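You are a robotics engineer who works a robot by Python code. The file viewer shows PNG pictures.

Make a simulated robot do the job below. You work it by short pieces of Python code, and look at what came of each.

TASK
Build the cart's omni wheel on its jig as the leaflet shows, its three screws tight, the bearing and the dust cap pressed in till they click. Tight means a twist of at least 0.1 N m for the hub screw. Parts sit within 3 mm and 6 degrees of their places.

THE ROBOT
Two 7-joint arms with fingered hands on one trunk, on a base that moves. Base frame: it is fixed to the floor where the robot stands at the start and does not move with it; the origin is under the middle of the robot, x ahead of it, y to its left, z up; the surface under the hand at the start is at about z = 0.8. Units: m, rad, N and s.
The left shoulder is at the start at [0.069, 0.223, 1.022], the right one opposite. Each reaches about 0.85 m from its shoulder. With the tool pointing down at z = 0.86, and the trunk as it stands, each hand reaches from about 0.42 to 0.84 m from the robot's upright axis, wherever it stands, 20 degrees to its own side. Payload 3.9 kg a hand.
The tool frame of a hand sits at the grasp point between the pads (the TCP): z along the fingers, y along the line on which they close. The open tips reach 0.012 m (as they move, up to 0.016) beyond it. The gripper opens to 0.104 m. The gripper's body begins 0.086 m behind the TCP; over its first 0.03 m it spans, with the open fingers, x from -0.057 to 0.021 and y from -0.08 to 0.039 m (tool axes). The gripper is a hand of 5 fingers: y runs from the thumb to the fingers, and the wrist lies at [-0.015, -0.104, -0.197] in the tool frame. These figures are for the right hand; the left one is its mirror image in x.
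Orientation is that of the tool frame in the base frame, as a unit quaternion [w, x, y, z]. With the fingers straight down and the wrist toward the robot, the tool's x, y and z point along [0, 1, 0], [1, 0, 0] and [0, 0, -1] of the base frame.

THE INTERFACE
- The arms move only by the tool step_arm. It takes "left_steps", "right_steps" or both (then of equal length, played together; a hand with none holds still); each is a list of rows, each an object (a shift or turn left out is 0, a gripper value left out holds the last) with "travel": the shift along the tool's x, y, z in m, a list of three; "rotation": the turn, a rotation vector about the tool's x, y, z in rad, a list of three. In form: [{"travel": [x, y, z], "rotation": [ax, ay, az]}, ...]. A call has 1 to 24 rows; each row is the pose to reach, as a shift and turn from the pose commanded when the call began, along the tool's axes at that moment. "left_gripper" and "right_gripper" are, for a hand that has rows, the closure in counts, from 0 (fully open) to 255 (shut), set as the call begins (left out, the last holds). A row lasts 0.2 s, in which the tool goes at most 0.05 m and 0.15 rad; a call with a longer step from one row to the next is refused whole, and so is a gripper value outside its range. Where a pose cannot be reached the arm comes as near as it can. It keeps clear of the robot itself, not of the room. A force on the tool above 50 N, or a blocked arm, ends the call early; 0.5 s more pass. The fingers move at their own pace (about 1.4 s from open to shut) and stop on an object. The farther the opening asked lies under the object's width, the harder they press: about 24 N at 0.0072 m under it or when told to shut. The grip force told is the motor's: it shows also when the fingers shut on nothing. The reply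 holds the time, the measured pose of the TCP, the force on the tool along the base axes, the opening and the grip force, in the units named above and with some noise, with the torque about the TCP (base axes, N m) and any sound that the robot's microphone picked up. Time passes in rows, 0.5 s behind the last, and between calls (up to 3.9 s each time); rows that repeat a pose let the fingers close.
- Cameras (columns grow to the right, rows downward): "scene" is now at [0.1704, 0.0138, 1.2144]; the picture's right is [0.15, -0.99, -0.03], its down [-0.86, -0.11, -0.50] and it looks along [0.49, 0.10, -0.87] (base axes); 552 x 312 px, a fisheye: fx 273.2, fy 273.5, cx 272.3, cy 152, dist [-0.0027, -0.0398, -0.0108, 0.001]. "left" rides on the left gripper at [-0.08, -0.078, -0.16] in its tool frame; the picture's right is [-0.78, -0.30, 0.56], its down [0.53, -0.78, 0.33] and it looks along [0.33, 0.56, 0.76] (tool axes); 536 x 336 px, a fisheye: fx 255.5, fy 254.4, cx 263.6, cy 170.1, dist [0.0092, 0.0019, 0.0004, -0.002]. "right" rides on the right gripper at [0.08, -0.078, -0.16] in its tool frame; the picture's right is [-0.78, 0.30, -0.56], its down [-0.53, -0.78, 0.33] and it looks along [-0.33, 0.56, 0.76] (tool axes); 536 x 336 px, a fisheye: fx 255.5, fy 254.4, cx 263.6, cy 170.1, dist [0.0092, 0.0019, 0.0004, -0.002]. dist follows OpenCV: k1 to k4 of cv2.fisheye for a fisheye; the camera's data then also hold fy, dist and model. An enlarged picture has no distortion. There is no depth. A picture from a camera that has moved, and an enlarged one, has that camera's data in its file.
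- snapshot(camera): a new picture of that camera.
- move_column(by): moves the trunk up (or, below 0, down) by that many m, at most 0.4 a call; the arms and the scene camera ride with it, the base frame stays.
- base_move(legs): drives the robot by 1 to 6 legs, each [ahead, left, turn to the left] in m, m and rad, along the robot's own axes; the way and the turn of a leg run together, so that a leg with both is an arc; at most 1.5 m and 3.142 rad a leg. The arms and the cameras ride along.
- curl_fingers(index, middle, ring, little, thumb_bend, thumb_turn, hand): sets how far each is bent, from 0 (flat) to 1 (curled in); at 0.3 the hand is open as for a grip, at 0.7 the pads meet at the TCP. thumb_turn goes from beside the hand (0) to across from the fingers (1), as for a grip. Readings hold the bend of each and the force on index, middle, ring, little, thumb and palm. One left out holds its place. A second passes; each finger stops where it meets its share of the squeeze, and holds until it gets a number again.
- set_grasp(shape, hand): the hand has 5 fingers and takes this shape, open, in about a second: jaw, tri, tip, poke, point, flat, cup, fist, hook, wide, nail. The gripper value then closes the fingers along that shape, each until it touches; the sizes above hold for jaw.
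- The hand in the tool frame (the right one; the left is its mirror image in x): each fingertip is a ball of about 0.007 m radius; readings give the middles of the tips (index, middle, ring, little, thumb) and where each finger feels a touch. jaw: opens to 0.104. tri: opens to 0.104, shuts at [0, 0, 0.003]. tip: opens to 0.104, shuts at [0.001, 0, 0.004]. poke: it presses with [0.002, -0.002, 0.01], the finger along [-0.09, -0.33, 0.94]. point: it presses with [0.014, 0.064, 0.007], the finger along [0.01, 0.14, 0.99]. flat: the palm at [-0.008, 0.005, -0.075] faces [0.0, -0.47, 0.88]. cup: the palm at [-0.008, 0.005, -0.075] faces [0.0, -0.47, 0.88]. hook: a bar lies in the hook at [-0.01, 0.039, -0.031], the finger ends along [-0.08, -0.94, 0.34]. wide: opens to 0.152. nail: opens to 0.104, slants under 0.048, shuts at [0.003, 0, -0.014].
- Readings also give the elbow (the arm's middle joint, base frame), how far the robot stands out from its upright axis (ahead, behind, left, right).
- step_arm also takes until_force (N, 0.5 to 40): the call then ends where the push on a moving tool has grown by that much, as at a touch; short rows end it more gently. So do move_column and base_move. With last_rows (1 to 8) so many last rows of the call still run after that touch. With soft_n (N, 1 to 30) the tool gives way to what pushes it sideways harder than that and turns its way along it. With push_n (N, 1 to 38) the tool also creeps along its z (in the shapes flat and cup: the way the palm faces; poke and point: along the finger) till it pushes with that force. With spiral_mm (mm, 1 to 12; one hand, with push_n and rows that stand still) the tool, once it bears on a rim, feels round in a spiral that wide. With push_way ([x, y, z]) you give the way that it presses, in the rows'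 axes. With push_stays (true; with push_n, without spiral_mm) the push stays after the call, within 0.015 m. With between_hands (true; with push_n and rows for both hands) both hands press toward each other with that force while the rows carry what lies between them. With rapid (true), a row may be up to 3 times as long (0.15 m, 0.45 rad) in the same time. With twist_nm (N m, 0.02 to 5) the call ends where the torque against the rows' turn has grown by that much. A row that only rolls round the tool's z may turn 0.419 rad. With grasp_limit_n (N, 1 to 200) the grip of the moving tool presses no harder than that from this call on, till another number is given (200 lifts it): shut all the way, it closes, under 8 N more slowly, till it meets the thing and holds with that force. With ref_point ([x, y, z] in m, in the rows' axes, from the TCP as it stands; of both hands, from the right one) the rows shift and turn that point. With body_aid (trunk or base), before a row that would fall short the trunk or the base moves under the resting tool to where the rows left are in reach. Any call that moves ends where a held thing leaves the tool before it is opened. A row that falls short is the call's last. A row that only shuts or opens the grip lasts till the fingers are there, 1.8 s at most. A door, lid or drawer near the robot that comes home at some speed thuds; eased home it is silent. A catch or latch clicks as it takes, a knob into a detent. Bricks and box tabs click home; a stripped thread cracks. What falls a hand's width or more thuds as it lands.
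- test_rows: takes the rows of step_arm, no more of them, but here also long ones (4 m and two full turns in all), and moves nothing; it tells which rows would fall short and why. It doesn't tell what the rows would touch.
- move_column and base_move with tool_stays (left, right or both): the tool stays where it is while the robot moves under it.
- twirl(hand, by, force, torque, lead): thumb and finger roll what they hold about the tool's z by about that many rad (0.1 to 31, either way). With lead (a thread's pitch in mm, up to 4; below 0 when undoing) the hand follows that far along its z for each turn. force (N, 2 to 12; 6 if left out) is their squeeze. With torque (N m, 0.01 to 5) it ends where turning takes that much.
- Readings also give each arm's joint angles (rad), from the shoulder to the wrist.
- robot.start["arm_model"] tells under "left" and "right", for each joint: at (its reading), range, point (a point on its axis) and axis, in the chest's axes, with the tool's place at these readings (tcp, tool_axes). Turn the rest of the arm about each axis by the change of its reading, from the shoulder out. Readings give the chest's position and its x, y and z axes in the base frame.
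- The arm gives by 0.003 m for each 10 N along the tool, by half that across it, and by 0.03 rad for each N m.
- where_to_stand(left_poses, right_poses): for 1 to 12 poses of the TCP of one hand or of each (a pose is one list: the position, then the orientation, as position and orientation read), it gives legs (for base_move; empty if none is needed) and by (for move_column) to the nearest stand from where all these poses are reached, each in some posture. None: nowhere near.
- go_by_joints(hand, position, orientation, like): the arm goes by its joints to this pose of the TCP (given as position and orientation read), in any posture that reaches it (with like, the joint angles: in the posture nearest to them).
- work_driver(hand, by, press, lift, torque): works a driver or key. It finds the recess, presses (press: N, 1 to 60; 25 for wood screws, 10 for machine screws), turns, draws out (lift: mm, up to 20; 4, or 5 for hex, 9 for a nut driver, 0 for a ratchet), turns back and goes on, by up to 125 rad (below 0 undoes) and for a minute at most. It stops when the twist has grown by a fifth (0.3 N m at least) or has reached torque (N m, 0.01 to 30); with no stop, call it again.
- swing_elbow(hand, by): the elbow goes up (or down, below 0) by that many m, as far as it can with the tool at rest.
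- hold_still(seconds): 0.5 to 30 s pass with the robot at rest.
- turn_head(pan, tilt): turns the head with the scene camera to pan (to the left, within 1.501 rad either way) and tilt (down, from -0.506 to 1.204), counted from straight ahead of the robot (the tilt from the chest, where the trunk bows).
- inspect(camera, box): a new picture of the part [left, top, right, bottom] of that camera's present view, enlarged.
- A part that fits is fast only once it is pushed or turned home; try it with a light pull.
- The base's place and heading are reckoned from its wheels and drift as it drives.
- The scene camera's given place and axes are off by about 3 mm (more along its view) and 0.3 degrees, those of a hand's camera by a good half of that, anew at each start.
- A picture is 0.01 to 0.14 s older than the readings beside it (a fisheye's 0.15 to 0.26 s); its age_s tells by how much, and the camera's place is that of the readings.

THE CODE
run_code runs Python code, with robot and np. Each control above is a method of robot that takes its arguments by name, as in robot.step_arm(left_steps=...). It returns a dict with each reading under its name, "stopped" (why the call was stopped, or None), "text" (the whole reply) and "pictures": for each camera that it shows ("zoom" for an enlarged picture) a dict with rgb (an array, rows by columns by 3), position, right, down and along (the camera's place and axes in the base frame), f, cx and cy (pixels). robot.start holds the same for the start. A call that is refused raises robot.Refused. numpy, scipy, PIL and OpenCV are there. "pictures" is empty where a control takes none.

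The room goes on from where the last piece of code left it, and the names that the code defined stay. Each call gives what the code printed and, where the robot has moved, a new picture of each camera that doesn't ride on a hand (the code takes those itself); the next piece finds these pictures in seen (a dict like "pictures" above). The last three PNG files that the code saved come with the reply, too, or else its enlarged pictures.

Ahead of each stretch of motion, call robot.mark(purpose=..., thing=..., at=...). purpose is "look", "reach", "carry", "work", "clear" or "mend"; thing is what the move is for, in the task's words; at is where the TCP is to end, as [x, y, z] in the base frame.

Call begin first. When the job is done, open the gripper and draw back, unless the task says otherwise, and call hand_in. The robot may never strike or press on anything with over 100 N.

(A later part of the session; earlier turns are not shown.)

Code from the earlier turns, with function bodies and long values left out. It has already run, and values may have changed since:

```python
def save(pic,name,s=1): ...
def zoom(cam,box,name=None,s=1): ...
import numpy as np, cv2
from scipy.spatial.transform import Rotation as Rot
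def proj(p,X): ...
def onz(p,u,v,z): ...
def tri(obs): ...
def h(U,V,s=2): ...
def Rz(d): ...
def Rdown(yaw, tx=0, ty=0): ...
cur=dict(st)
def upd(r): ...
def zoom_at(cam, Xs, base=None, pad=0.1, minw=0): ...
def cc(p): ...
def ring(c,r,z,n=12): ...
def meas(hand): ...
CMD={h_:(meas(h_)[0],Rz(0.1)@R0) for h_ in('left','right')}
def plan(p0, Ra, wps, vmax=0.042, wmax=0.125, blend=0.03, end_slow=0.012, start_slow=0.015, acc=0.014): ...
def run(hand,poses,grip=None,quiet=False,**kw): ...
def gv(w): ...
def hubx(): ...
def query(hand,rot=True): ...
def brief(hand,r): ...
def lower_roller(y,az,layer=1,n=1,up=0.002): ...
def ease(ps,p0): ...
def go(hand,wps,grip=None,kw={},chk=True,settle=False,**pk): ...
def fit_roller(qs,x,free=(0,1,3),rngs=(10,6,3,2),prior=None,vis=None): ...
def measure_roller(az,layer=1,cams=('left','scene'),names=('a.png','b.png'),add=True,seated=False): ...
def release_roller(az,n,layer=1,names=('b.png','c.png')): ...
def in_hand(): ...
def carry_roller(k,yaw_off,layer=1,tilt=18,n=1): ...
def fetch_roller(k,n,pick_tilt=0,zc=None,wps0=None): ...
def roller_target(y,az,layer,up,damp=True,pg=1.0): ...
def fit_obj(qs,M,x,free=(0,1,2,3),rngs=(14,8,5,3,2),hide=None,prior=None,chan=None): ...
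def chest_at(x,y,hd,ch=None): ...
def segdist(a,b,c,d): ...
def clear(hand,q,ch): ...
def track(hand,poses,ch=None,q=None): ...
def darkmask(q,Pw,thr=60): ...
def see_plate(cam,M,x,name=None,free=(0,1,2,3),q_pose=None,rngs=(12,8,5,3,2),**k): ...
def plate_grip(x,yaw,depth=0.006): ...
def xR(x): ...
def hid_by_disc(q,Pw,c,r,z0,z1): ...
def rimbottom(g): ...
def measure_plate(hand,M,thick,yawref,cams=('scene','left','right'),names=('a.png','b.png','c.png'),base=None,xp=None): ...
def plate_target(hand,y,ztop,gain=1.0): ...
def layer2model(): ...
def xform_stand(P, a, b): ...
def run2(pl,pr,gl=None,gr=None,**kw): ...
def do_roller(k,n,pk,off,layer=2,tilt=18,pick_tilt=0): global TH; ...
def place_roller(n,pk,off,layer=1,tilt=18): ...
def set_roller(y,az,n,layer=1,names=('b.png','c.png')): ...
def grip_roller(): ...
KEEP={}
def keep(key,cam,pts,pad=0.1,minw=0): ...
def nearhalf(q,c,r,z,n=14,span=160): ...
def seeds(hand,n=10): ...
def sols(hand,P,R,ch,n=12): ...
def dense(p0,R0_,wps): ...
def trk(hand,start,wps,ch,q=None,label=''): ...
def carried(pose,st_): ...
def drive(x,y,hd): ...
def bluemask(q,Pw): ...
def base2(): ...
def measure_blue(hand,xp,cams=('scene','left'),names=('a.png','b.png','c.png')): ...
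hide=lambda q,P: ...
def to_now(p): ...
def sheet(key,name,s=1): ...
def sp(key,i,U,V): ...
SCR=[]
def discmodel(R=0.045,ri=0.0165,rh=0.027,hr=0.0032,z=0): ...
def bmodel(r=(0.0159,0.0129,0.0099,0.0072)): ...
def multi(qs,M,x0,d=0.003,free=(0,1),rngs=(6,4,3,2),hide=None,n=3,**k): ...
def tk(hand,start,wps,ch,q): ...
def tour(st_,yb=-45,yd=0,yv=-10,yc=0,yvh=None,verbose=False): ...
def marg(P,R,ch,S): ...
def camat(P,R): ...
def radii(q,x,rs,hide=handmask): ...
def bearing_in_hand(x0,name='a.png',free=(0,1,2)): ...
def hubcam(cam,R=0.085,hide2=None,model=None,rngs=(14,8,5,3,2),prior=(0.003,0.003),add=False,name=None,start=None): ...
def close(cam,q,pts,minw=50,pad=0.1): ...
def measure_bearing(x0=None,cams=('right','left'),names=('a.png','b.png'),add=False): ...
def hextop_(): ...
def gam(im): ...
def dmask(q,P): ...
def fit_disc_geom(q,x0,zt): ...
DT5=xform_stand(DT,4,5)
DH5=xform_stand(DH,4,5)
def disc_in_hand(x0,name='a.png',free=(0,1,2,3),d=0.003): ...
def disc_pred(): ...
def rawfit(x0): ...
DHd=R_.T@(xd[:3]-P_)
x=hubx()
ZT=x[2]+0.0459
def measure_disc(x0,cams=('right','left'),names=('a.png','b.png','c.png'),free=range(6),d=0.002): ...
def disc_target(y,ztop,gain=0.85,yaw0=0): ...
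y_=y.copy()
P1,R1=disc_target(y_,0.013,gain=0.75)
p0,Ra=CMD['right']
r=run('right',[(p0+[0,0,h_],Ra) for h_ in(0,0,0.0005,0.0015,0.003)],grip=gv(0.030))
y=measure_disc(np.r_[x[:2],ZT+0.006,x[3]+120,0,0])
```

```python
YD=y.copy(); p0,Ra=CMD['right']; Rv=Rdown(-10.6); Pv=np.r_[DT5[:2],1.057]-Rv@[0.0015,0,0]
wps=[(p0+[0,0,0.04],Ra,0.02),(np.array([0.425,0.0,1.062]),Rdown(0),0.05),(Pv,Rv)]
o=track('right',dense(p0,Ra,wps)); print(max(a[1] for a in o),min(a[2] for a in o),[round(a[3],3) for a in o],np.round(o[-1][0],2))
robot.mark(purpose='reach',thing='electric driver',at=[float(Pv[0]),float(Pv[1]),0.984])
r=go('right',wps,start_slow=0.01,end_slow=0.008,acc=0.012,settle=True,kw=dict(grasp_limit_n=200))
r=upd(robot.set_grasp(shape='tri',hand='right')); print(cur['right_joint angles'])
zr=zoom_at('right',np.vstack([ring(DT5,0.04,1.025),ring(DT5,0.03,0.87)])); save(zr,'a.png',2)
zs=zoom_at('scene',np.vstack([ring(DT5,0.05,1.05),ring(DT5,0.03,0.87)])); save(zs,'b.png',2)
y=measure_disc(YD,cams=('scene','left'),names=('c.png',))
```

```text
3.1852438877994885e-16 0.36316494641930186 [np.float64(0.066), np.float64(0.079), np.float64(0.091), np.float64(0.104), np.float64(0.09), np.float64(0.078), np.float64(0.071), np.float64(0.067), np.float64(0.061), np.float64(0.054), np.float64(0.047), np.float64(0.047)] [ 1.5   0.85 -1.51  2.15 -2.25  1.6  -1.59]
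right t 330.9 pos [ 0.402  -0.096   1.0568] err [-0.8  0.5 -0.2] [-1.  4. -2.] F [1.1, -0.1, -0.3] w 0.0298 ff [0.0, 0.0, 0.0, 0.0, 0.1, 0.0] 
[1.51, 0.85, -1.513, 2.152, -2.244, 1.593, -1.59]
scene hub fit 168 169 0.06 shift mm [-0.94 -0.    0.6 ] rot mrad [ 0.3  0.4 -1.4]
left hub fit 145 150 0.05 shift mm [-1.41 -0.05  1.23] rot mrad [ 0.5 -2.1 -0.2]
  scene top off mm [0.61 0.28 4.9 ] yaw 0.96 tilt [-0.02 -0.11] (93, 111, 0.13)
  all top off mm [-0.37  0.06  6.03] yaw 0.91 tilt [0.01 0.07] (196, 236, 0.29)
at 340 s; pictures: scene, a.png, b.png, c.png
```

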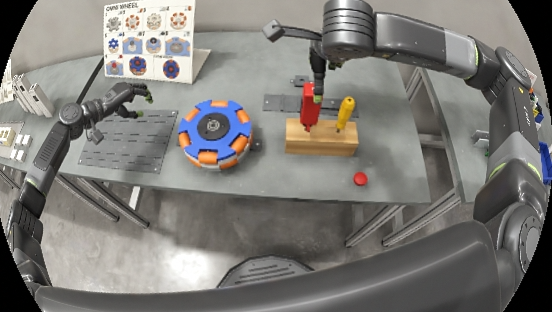

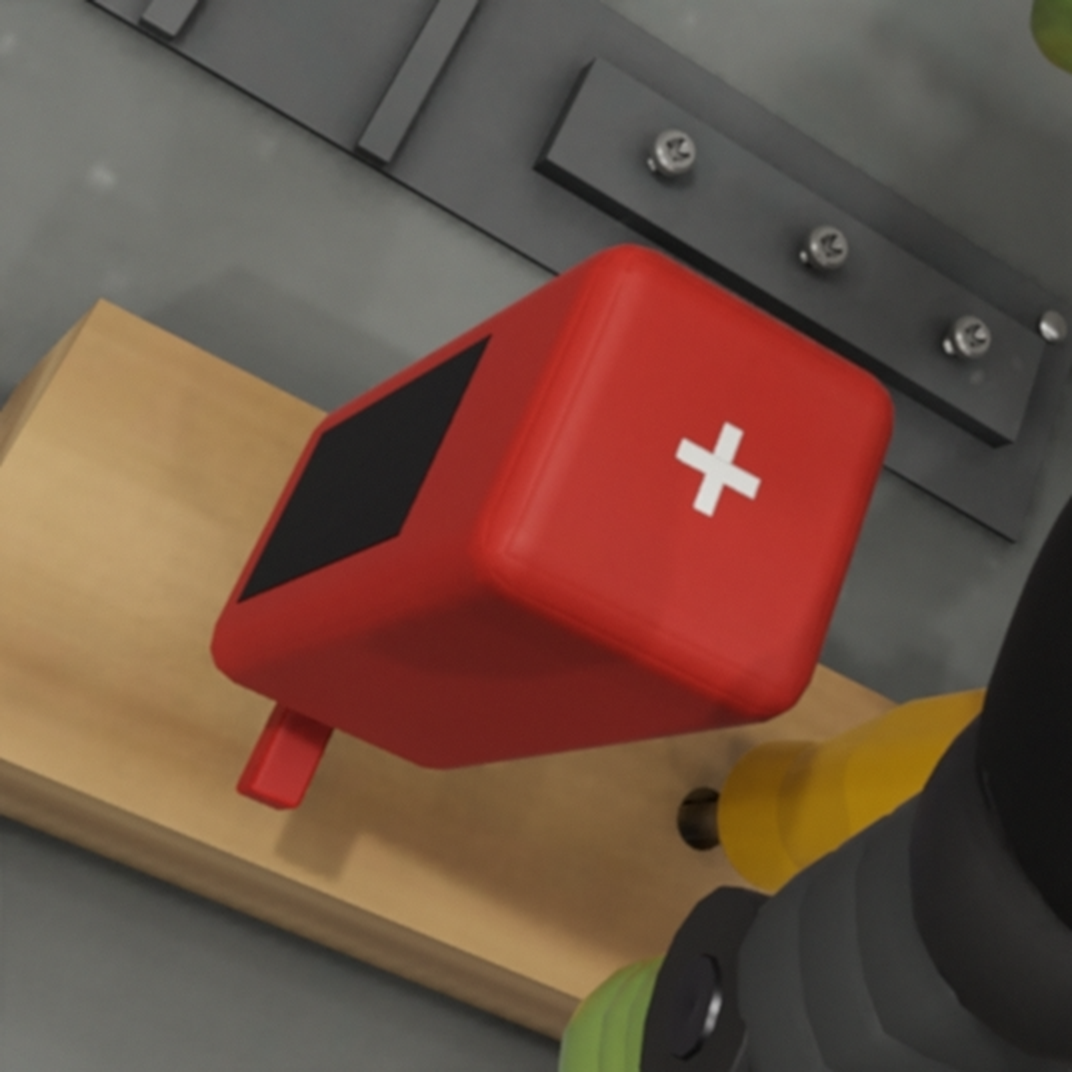

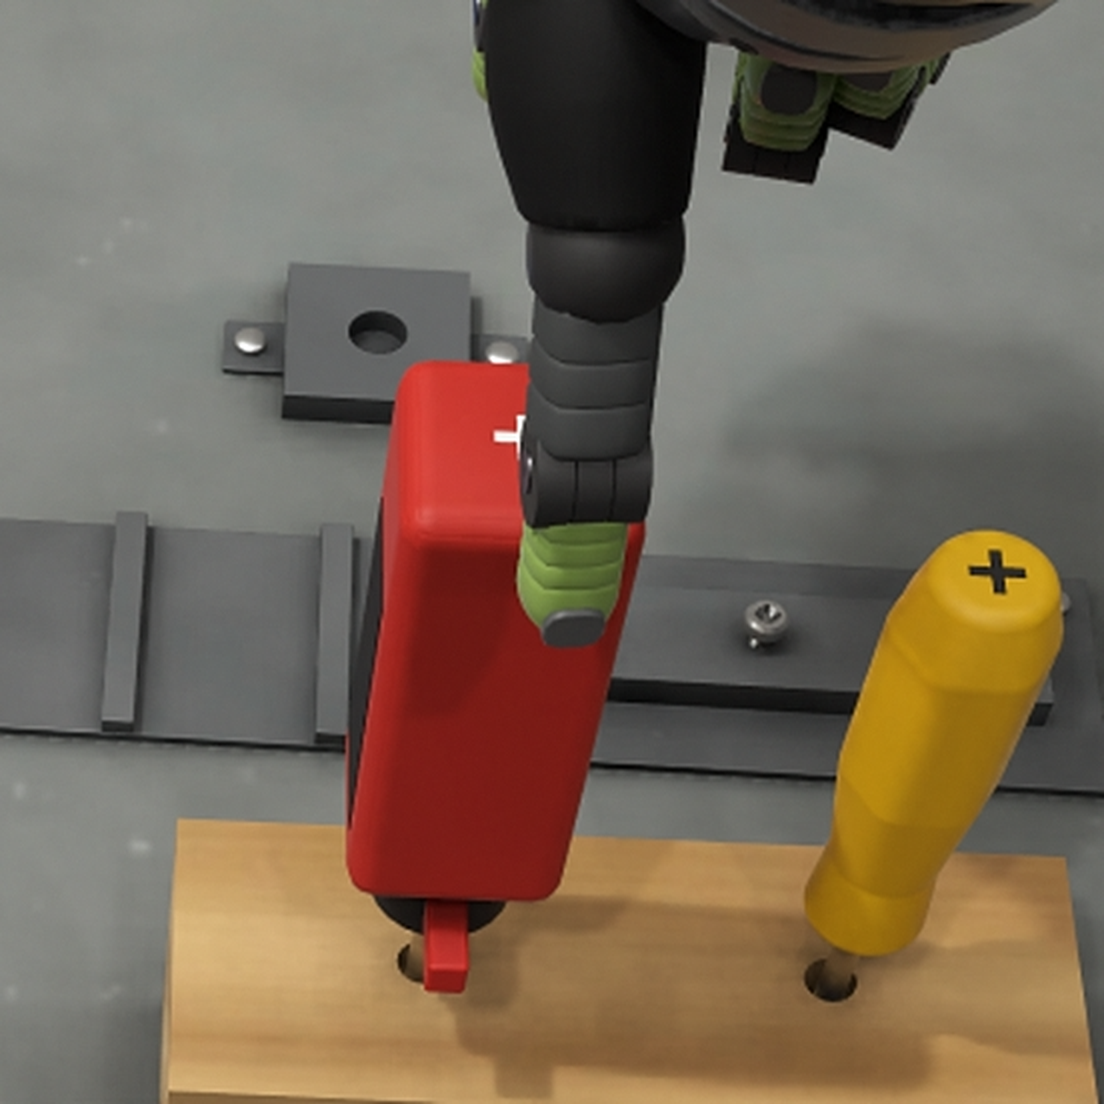

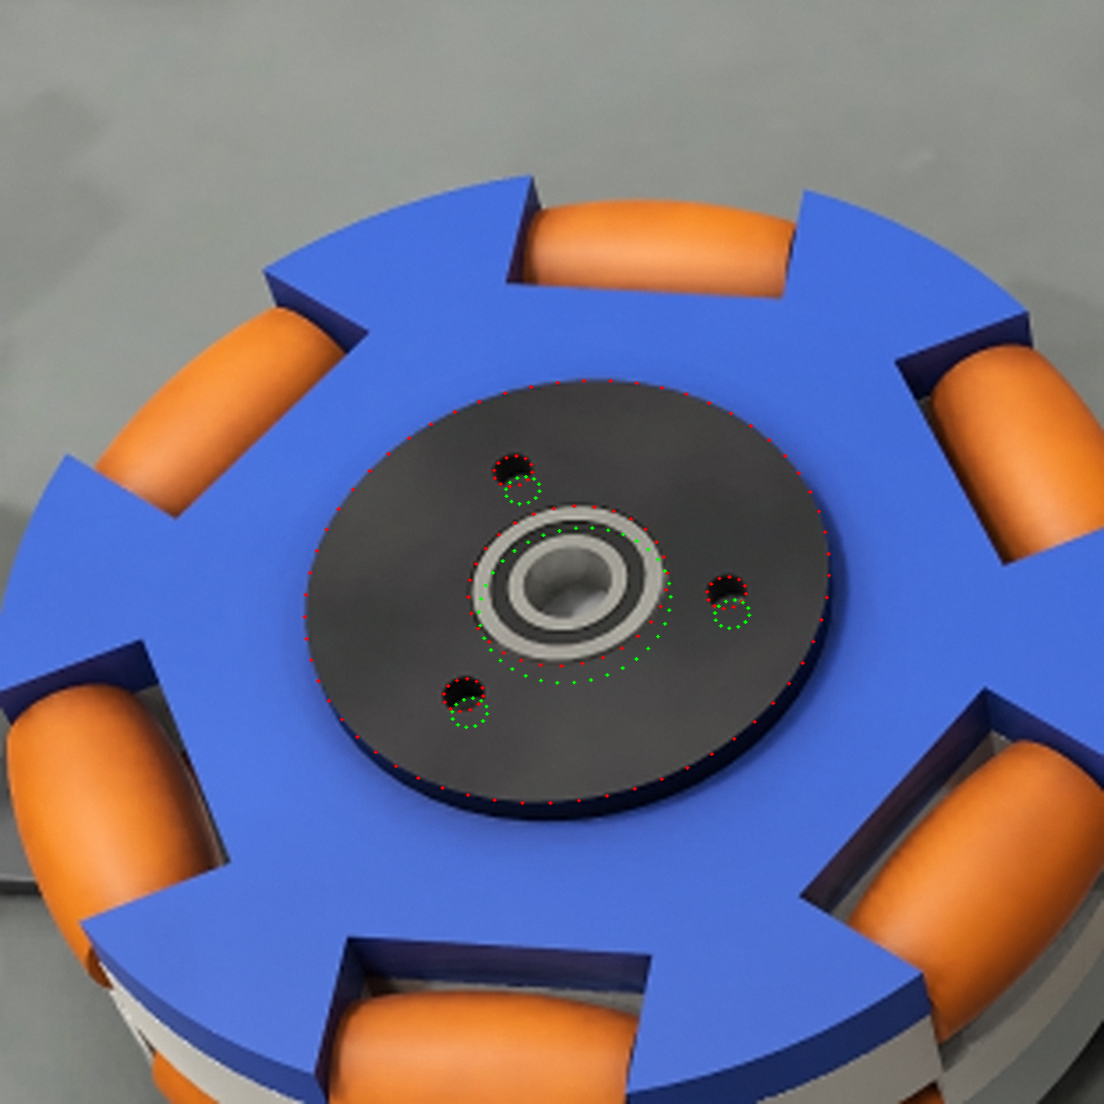

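```python
qr,qs_=cc(zr),cc(zs)
X,res=tri([(qr,*h(718,468)),(qs_,*h(523,437))]); print('top',X,res, onz(qr,*h(718,468),1.0257),onz(qs_,*h(523,437),1.0257))
a_,b_=onz(qr,*h(678,448),1.0257),onz(qr,*h(758,489),1.0257); c_,d_=onz(qr,*h(733,424),1.0257),onz(qr,*h(703,515),1.0257)
print('yaw',np.degrees(np.arctan2(*(b_-a_)[1::-1]))+90,np.degrees(np.arctan2(*(c_-d_)[1::-1])))
e1,e2=onz(qr,*h(660,255),1.0245),onz(qr,*h(872,374),1.0245); print('edge yaw',np.degrees(np.arctan2(*(e2-e1)[1::-1]))+90)
print('hole',onz(qs_,*h(423,962),0.8695),'yellow hole',onz(qs_,*h(830,980),0.8695),onz(qr,*h(703,819),0.8695))
print('screws',[np.round(onz(qr,*h(u,v),0.8198),4) for u,v in[(678,148),(830,243),(973,333)]],onz(qs_,*h(768,612),0.8198))
print([np.round(xform_stand(s,4,5),4) for s in SCR])
qk=cc(KEEP['screws'][-1]); print([np.round(onz(qk,*h(u,v),0.8198),4) for u,v in[(396,273),(681,230),(877,199)]])
KEEP['driver']+= [zr,zs]; zr['stand']=5; zs['stand']=5
zl=zoom_at('left',ring(DH5,0.05,0.88),minw=50); zl['stand']=5; KEEP['driver'].append(zl); save(zl,'a.png',2)
```

```text
top [ 0.401  -0.0933  1.0282] [np.float64(0.016204952108868253), np.float64(0.016204952108923188)] [ 0.4018 -0.0945  1.0257] [ 0.4033 -0.0941  1.0257]
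yaw -8.216077886320775 -6.940664590020738
edge yaw -8.655503477451049
hole [ 0.4045 -0.0945  0.8695] yellow hole [ 0.3905 -0.1785  0.8695] [ 0.389  -0.1788  0.8695]
screws [array([ 0.5382, -0.1636,  0.8198]), array([ 0.5301, -0.2076,  0.8198]), array([ 0.5218, -0.2517,  0.8198])] [ 0.532  -0.2081  0.8198]
[array([ 0.54  , -0.1646,  0.8189]), array([ 0.531 , -0.2078,  0.82  ]), array([ 0.5227, -0.2516,  0.82  ])]
[array([ 0.5381, -0.162 ,  0.8198]), array([ 0.5295, -0.2063,  0.8198]), array([ 0.5215, -0.2502,  0.8198])]
at 342 s; pictures: a.png
```

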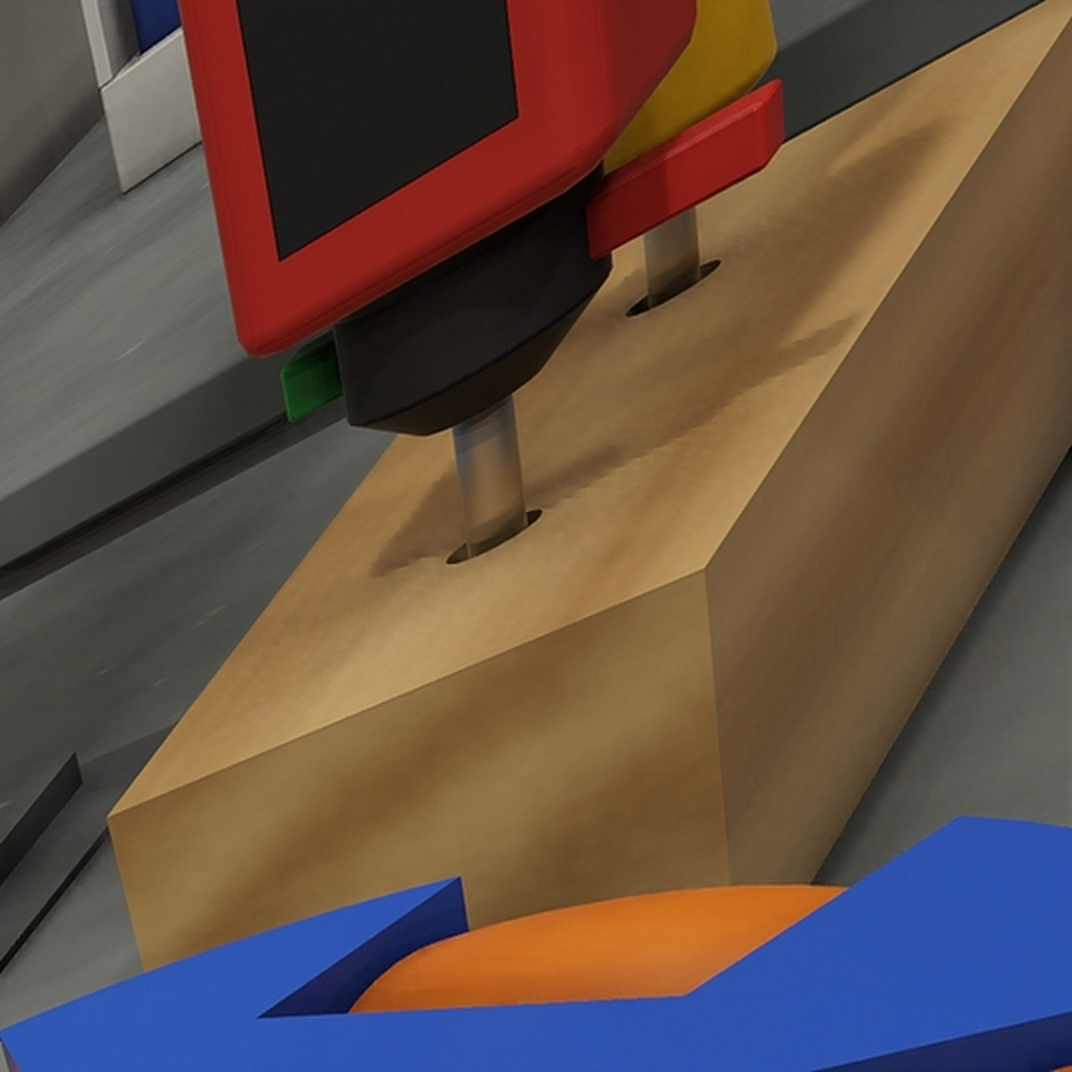

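```python
Rv=Rdown(-8.3); Pg=np.array([0.4024,-0.0945,0.984])-Rv@[0.0018,0,0]; p0,Ra=CMD['right']
ps=ease(plan(p0,Ra,[(Pg+[0,0,0.045],Rv,0.01),(Pg+[0,0,0.012],Rv)],start_slow=0.006,end_slow=0.008,acc=0.005),CMD['right'])[:-2]
r=run('right',ps,grip=gv(0.06))
r=run('right',[(Pg+[0,0,h_],Rv) for h_ in(0.010,0.006,0.003,0.001,0)],until_force=3)
if r['stopped']: CMD['right']=query('right')
print(cur['right_fingertips'],[l for l in r['text'].split('\n') if 'touch' in l])
zr=zoom_at('right',np.vstack([ring(DT5,0.05,1.025),ring(DT5,0.03,0.87)])); save(zr,'a.png',2)
zs=zoom_at('scene',np.vstack([ring(DT5,0.05,1.05),ring(DT5,0.03,0.87)])); save(zs,'b.png',2)
P_,R_=meas('right'); print(R_.T@(onz(cc(zr),*proj(cc(zr),[0.402,-0.0945,1.026])[0],1.026)-P_))
```

```text
right t 346.2 pos [ 0.4021 -0.0976  0.9944] err [-0.  -1.3 -2.6] [-1.  4. -1.] F [-0.5, 0.1, -0.2] w 0.0595 ff [0.0, 0.1, 0.1, 0.0, 0.0, 0.0] 
right t 347.7 pos [ 0.404  -0.0963  0.9837] err [ 1.9 -0.  -0.3] [-1.  4. -1.] F [-0.4, 1.1, -0.6] w 0.0595 ff [0.0, 0.1, 0.0, 0.0, 0.0, 0.0] 
[[0.009, 0.0371, 0.0035], [-0.0087, 0.0373, 0.0043], [-0.0252, -0.0068, -0.0557], [-0.0362, -0.0084, -0.062], [-0.0001, -0.0372, 0.0032]] []
[ 0.0014 -0.0024 -0.0423]
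at 348 s; pictures: scene, a.png, b.png
```

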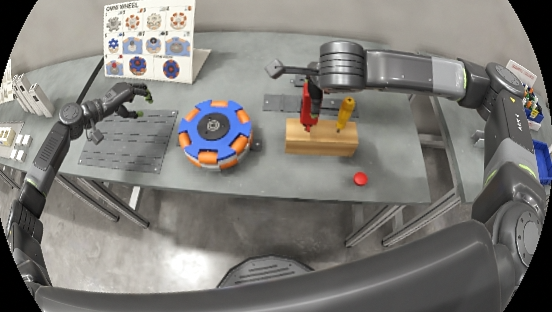

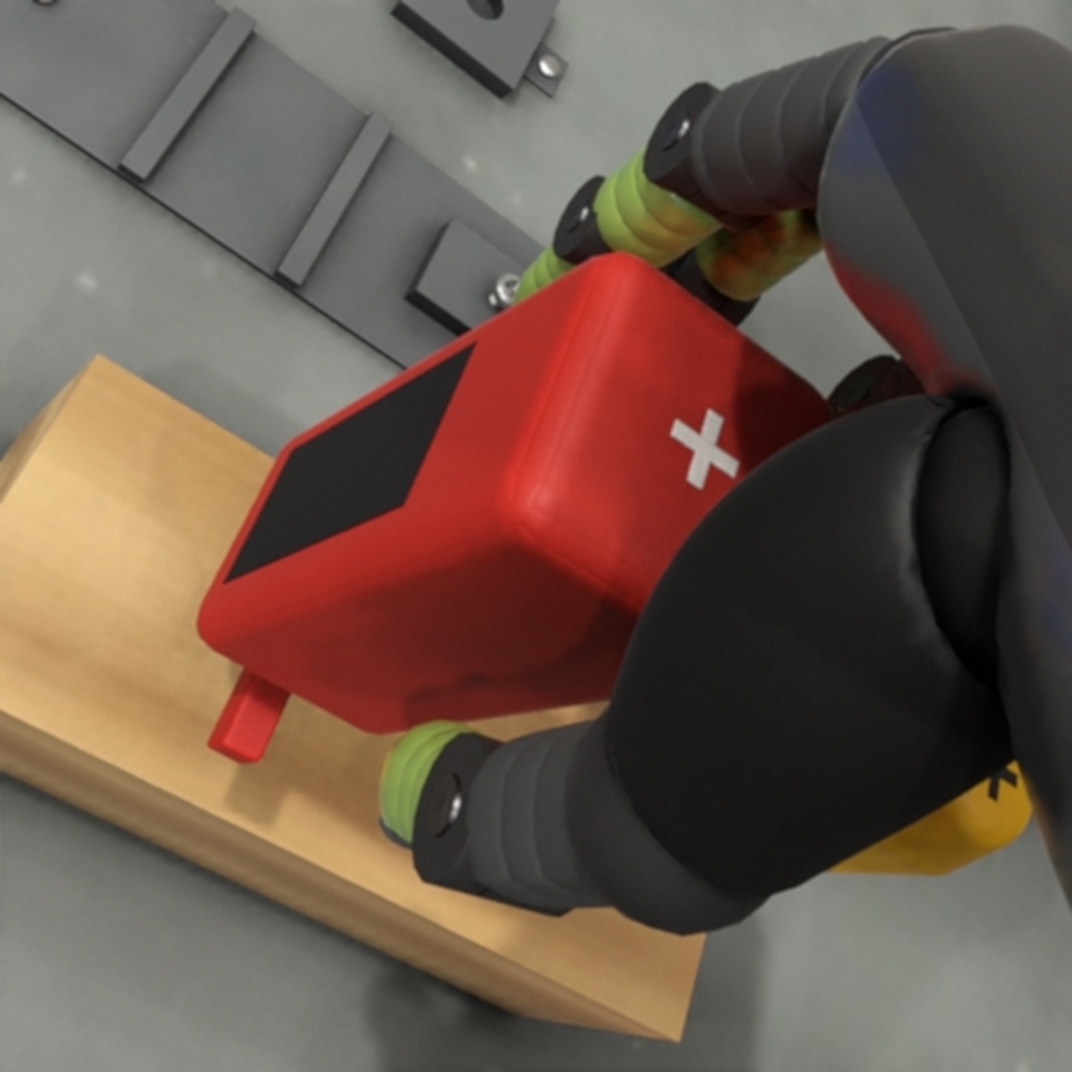

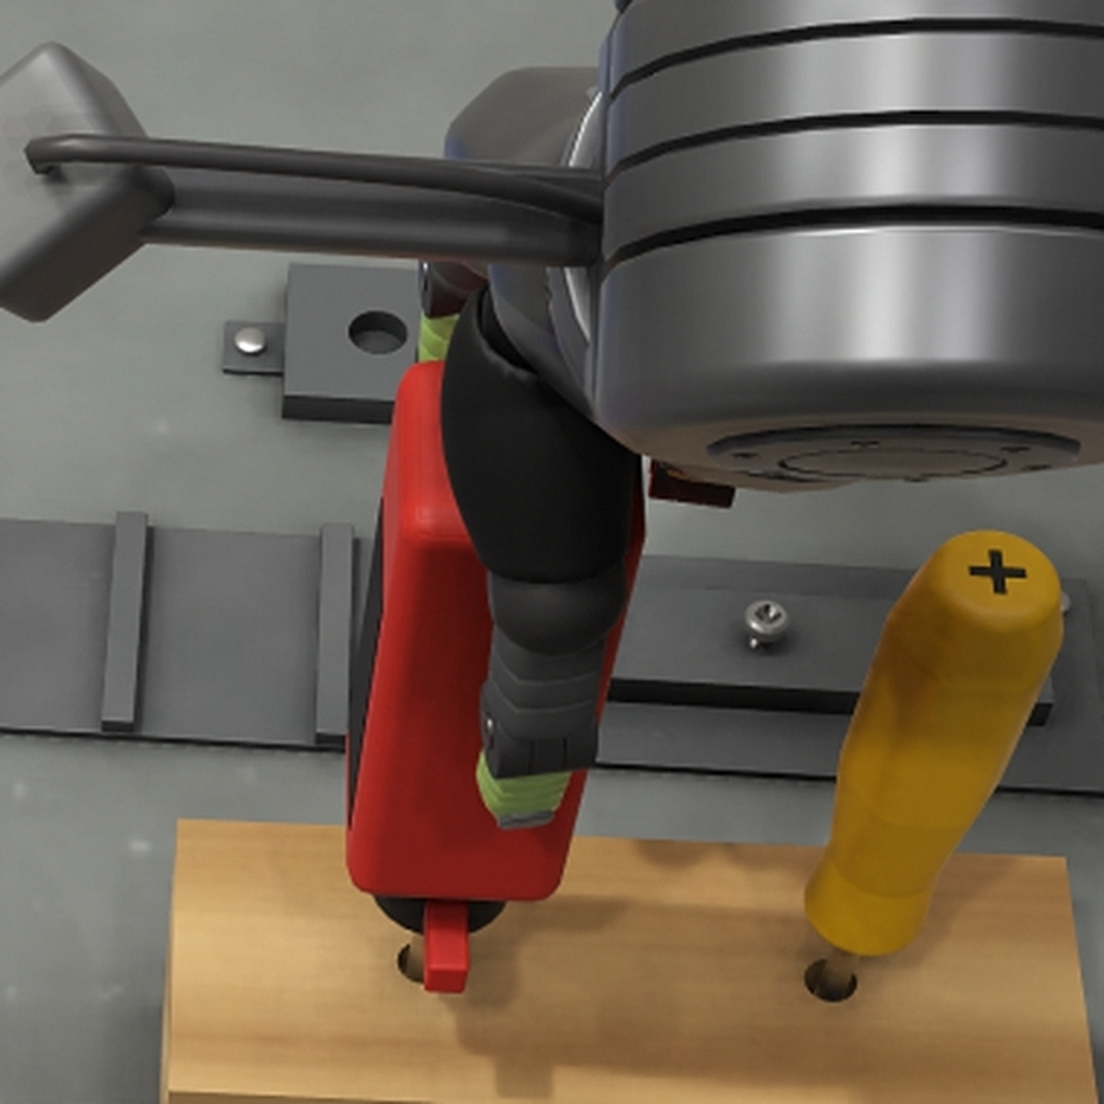

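```python
S=robot.snapshot(camera='scene')['pictures']['scene']; save(S,'s.png',2)
Rr=robot.snapshot(camera='right')['pictures']['right']; save(Rr,'r.png',2)
Ll=robot.snapshot(camera='left')['pictures']['left']; save(Ll,'l.png',2)
print(cur['right_fingertips'], cur['right_position'])
```

```text
[[0.009, 0.0371, 0.0035], [-0.0087, 0.0373, 0.0043], [-0.0252, -0.0068, -0.0557], [-0.0362, -0.0084, -0.062], [-0.0001, -0.0372, 0.0032]] [0.404, -0.0963, 0.9837]
at 348 s; pictures: s.png, r.png, l.png
```

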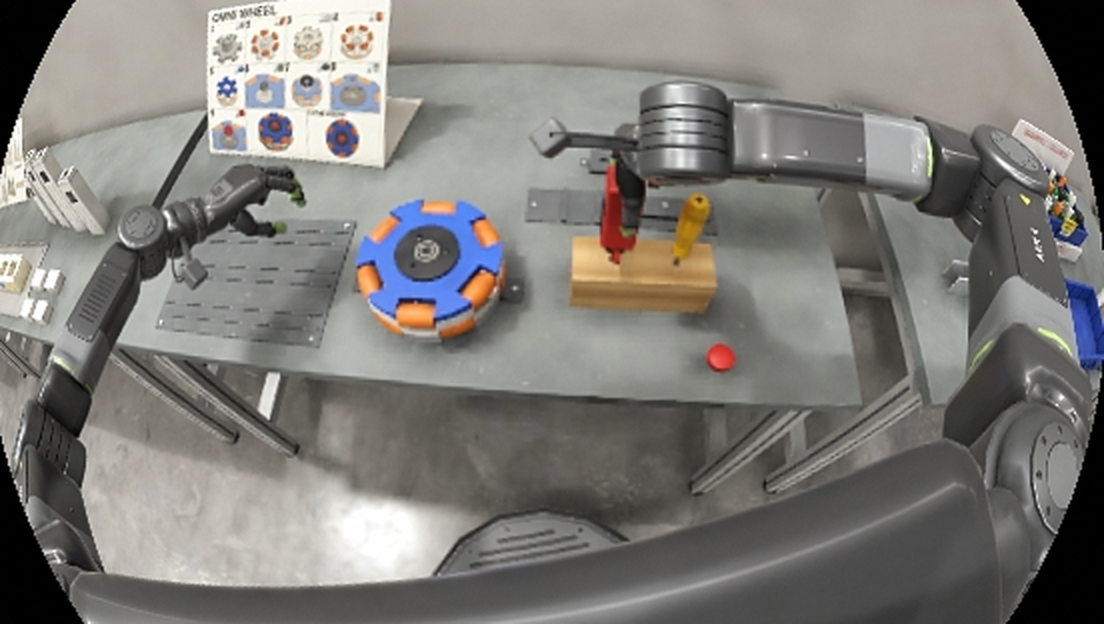

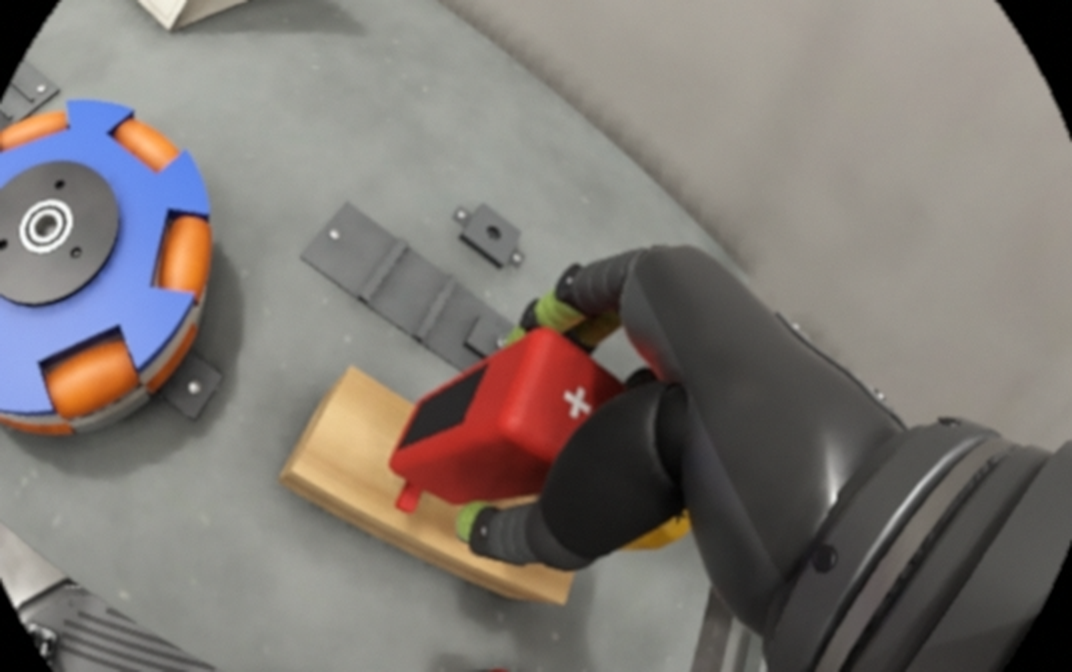

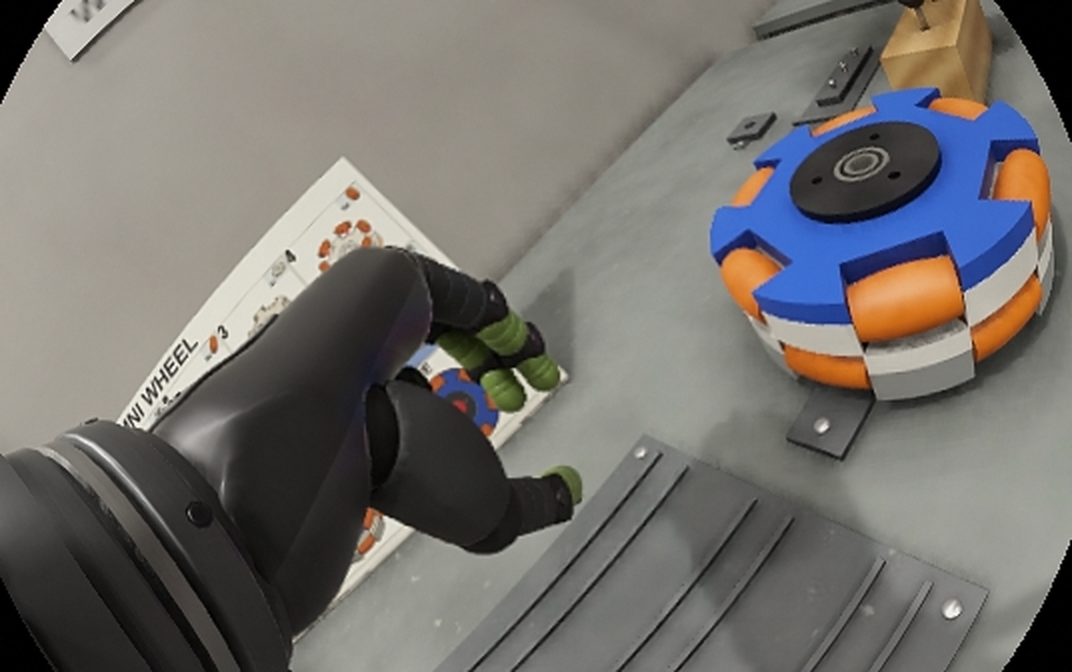

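```python
zoom('right',[180,150,320,290],'a.png',2)
zoom('scene',[280,75,345,140],'b.png',2)
zoom('scene',[145,30,200,75],'c.png',2)
```

```text
at 348 s; pictures: a.png, b.png, c.png
```

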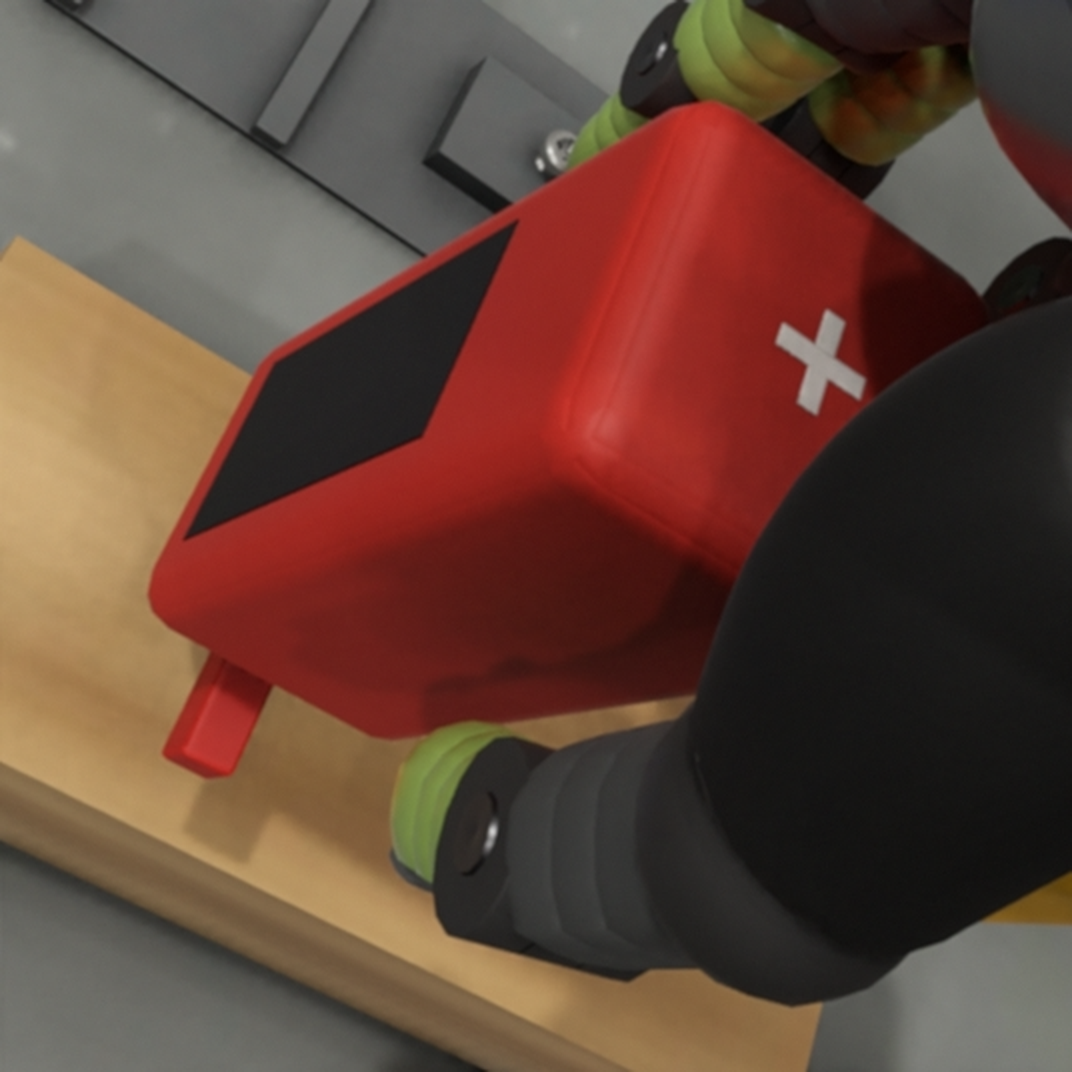

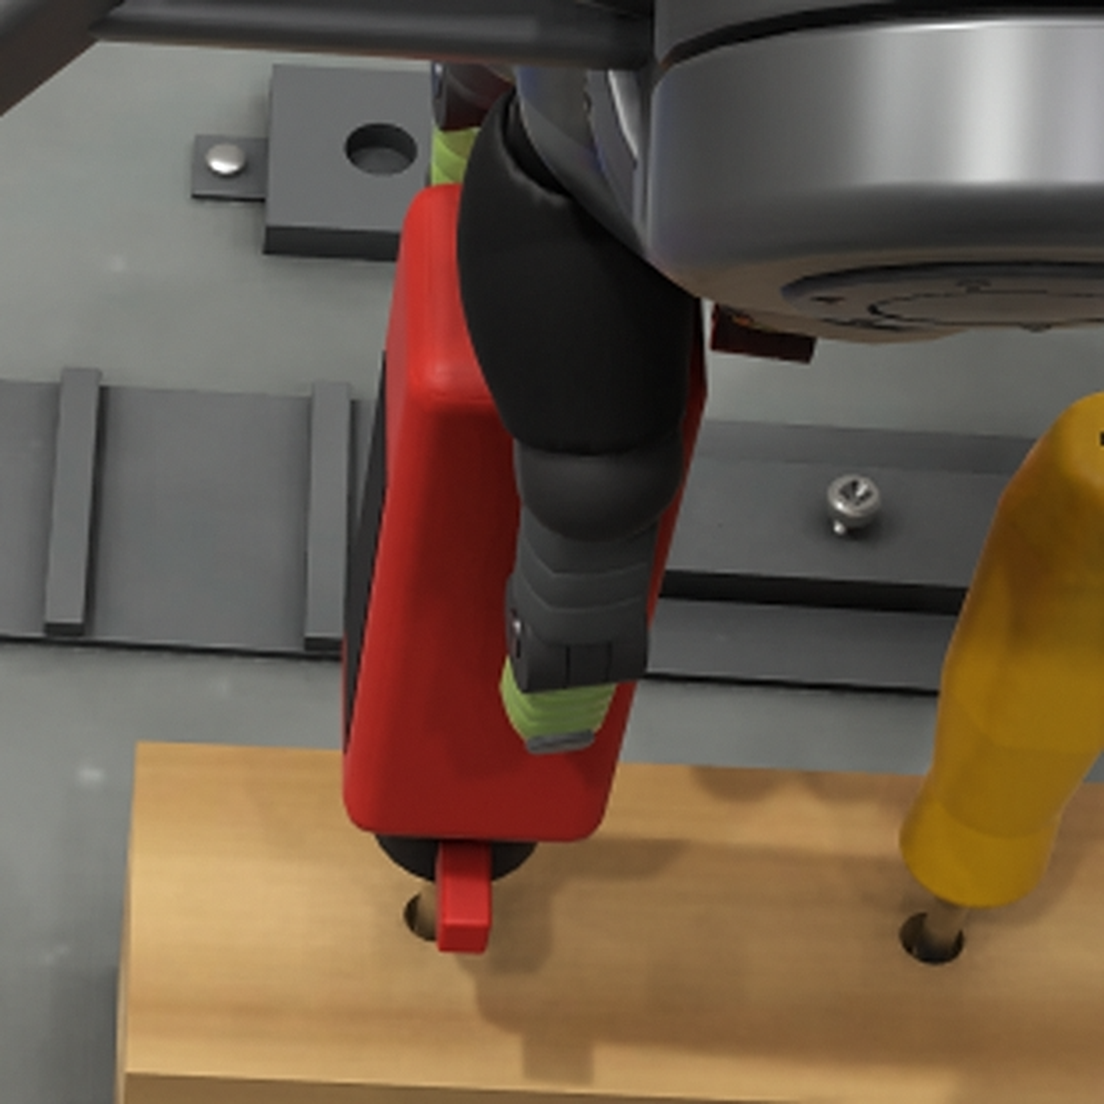

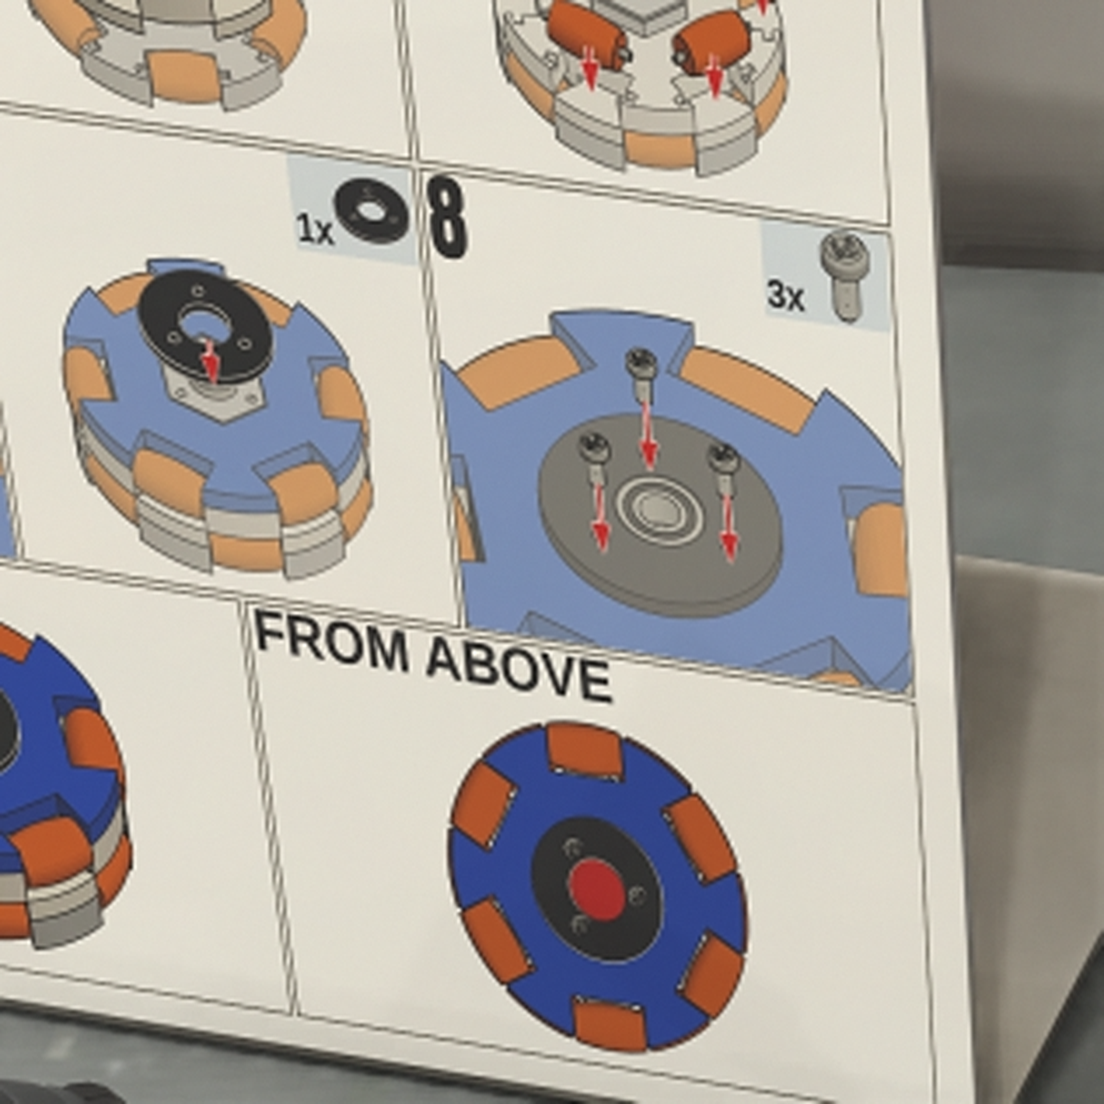

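```python
robot.mark(purpose='reach',thing='screwdriver',at=[0.402,-0.096,0.984])
r=run('right',[CMD['right']]*2,grip=255,grasp_limit_n=200)
print(r['text'])
print(cur['right_fingertips'])
```

```text
right t 349.6 pos [ 0.404  -0.0966  0.9835] err [ 1.9 -0.3 -0.5] [-3.  3. -1.] F [-0.5, -0.6, -0.3] w 0.0337 ff [11.4, 11.2, 0.1, 0.1, 22.5, 0.0] 
clock: 349.6
left_position: [0.5044, 0.3443, 0.9174]
left_orientation: [0.223, 0.894, 0.377, 0.093]
left_ft_force: [0.5, -0.2, -0.7]
left_mean force: [0.19, 0.02, 0.12]
left_torque: [0.0, 0.0, -0.02]
left_grip_width: 0.0294
left_finger_force: 0.0
left_shape: tri
left_bend: [0.58, 0.58, 0.95, 0.96, 0.59, 1.0]
left_finger forces: [0.0, 0.0, 0.0, 0.1, 0.0, 0.0]
left_fingertips: [[-0.0088, 0.0216, 0.0037], [0.0091, 0.022, 0.0038], [0.0248, -0.0075, -0.0553], [0.0359, -0.0079, -0.0622], [0.0005, -0.0229, 0.0033]]
left_joint angles: [0.796, 0.84, -0.953, 1.215, 2.176, -0.625, -1.248]
left_elbow: [0.0892, 0.517, 1.1083]
right_position: [0.404, -0.0966, 0.9835]
right_orientation: [0.0, 0.757, 0.654, -0.002]
right_ft_force: [-0.5, -0.6, -0.3]
right_mean force: [0.13, 0.03, -0.06]
right_torque: [-0.01, -0.02, -0.01]
right_grip_width: 0.0337
right_finger_force: 24.3
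right_shape: tri
right_bend: [0.57, 0.57, 0.99, 1.0, 0.55, 1.0]
right_finger forces: [11.4, 11.2, 0.1, 0.1, 22.5, 0.0]
right_fingertips: [[0.0077, 0.0244, 0.0039], [-0.0086, 0.0238, 0.0044], [-0.0251, -0.0071, -0.0618], [-0.0361, -0.008, -0.0677], [-0.0004, -0.0273, 0.0022]]
right_touch: [[0.0081, 0.0201, 0.0034], [-0.0085, 0.0205, 0.0043], -, -, [-0.0002, -0.0218, 0.0032]]
right_joint angles: [1.37, 0.857, -1.602, 2.122, -2.429, 1.464, -1.573]
right_elbow: [0.2139, -0.3873, 1.212]
right joints allow a turn about the tool's z of: [5.061, -1.047]
trunk travel left (down, up): [-0.373, 0.018]
robot x, y, heading: [-0.0569, 0.0484, 0.079]
stands out: [0.627, 0.316, 0.532, 0.521]
chest position: [-0.0861, 0.0462, 1.2575]
chest axes: [[0.9966, 0.0822, -0.0033], [-0.0822, 0.9966, -0.0004], [0.0033, 0.0007, 1.0]]
head pan, tilt: [-0.199, 1.04]
[[0.0077, 0.0244, 0.0039], [-0.0086, 0.0238, 0.0044], [-0.0251, -0.0071, -0.0618], [-0.0361, -0.008, -0.0677], [-0.0004, -0.0273, 0.0022]]
at 350 s; pictures: scene
```

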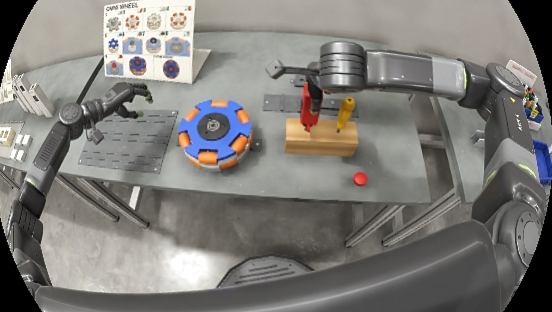

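```python
Rv=CMD['right'][1]; p0=CMD['right'][0].copy(); PDRV=(p0.copy(),Rv.copy(),meas('right'))
KEEP['drv_in']=[zoom('scene',[280,75,345,140]),zoom('right',[180,150,320,290])]
tgt=p0+[0,0,0.085]
robot.mark(purpose='carry',thing='screwdriver',at=list(np.round(tgt,3)))
r=go('right',[(tgt,Rv)],settle=True,vmax=0.02,start_slow=0.005,end_slow=0.008,acc=0.005)
print(cur['right_mean force'] if 'right_mean force' in cur else '', cur['right_torque'], cur['right_joint angles'], cur['right_fingertips'])
S=robot.snapshot(camera='scene')['pictures']['scene']; save(S,'s.png',2)
Rr=robot.snapshot(camera='right')['pictures']['right']; save(Rr,'r.png',2)
Ll=robot.snapshot(camera='left')['pictures']['left']; save(Ll,'l.png',2)
```

```text
right t 351.6 pos [ 0.4012 -0.0971  1.069 ] err [-0.9 -0.8  0. ] [-1.  4. -1.] F [-0.4, 0.0, -3.4] w 0.0333 ff [11.0, 10.9, 0.1, 0.0, 22.0, 0.0] 
[0.13, 0.03, -0.06] [0.0, 0.0, 0.01] [1.524, 0.864, -1.485, 2.162, -2.213, 1.592, -1.644] [[0.0077, 0.0244, 0.0039], [-0.0086, 0.0238, 0.0044], [-0.0248, -0.0049, -0.0656], [-0.0372, -0.004, -0.0713], [-0.0004, -0.0273, 0.0022]]
at 352 s; pictures: scene, s.png, r.png, l.png
```

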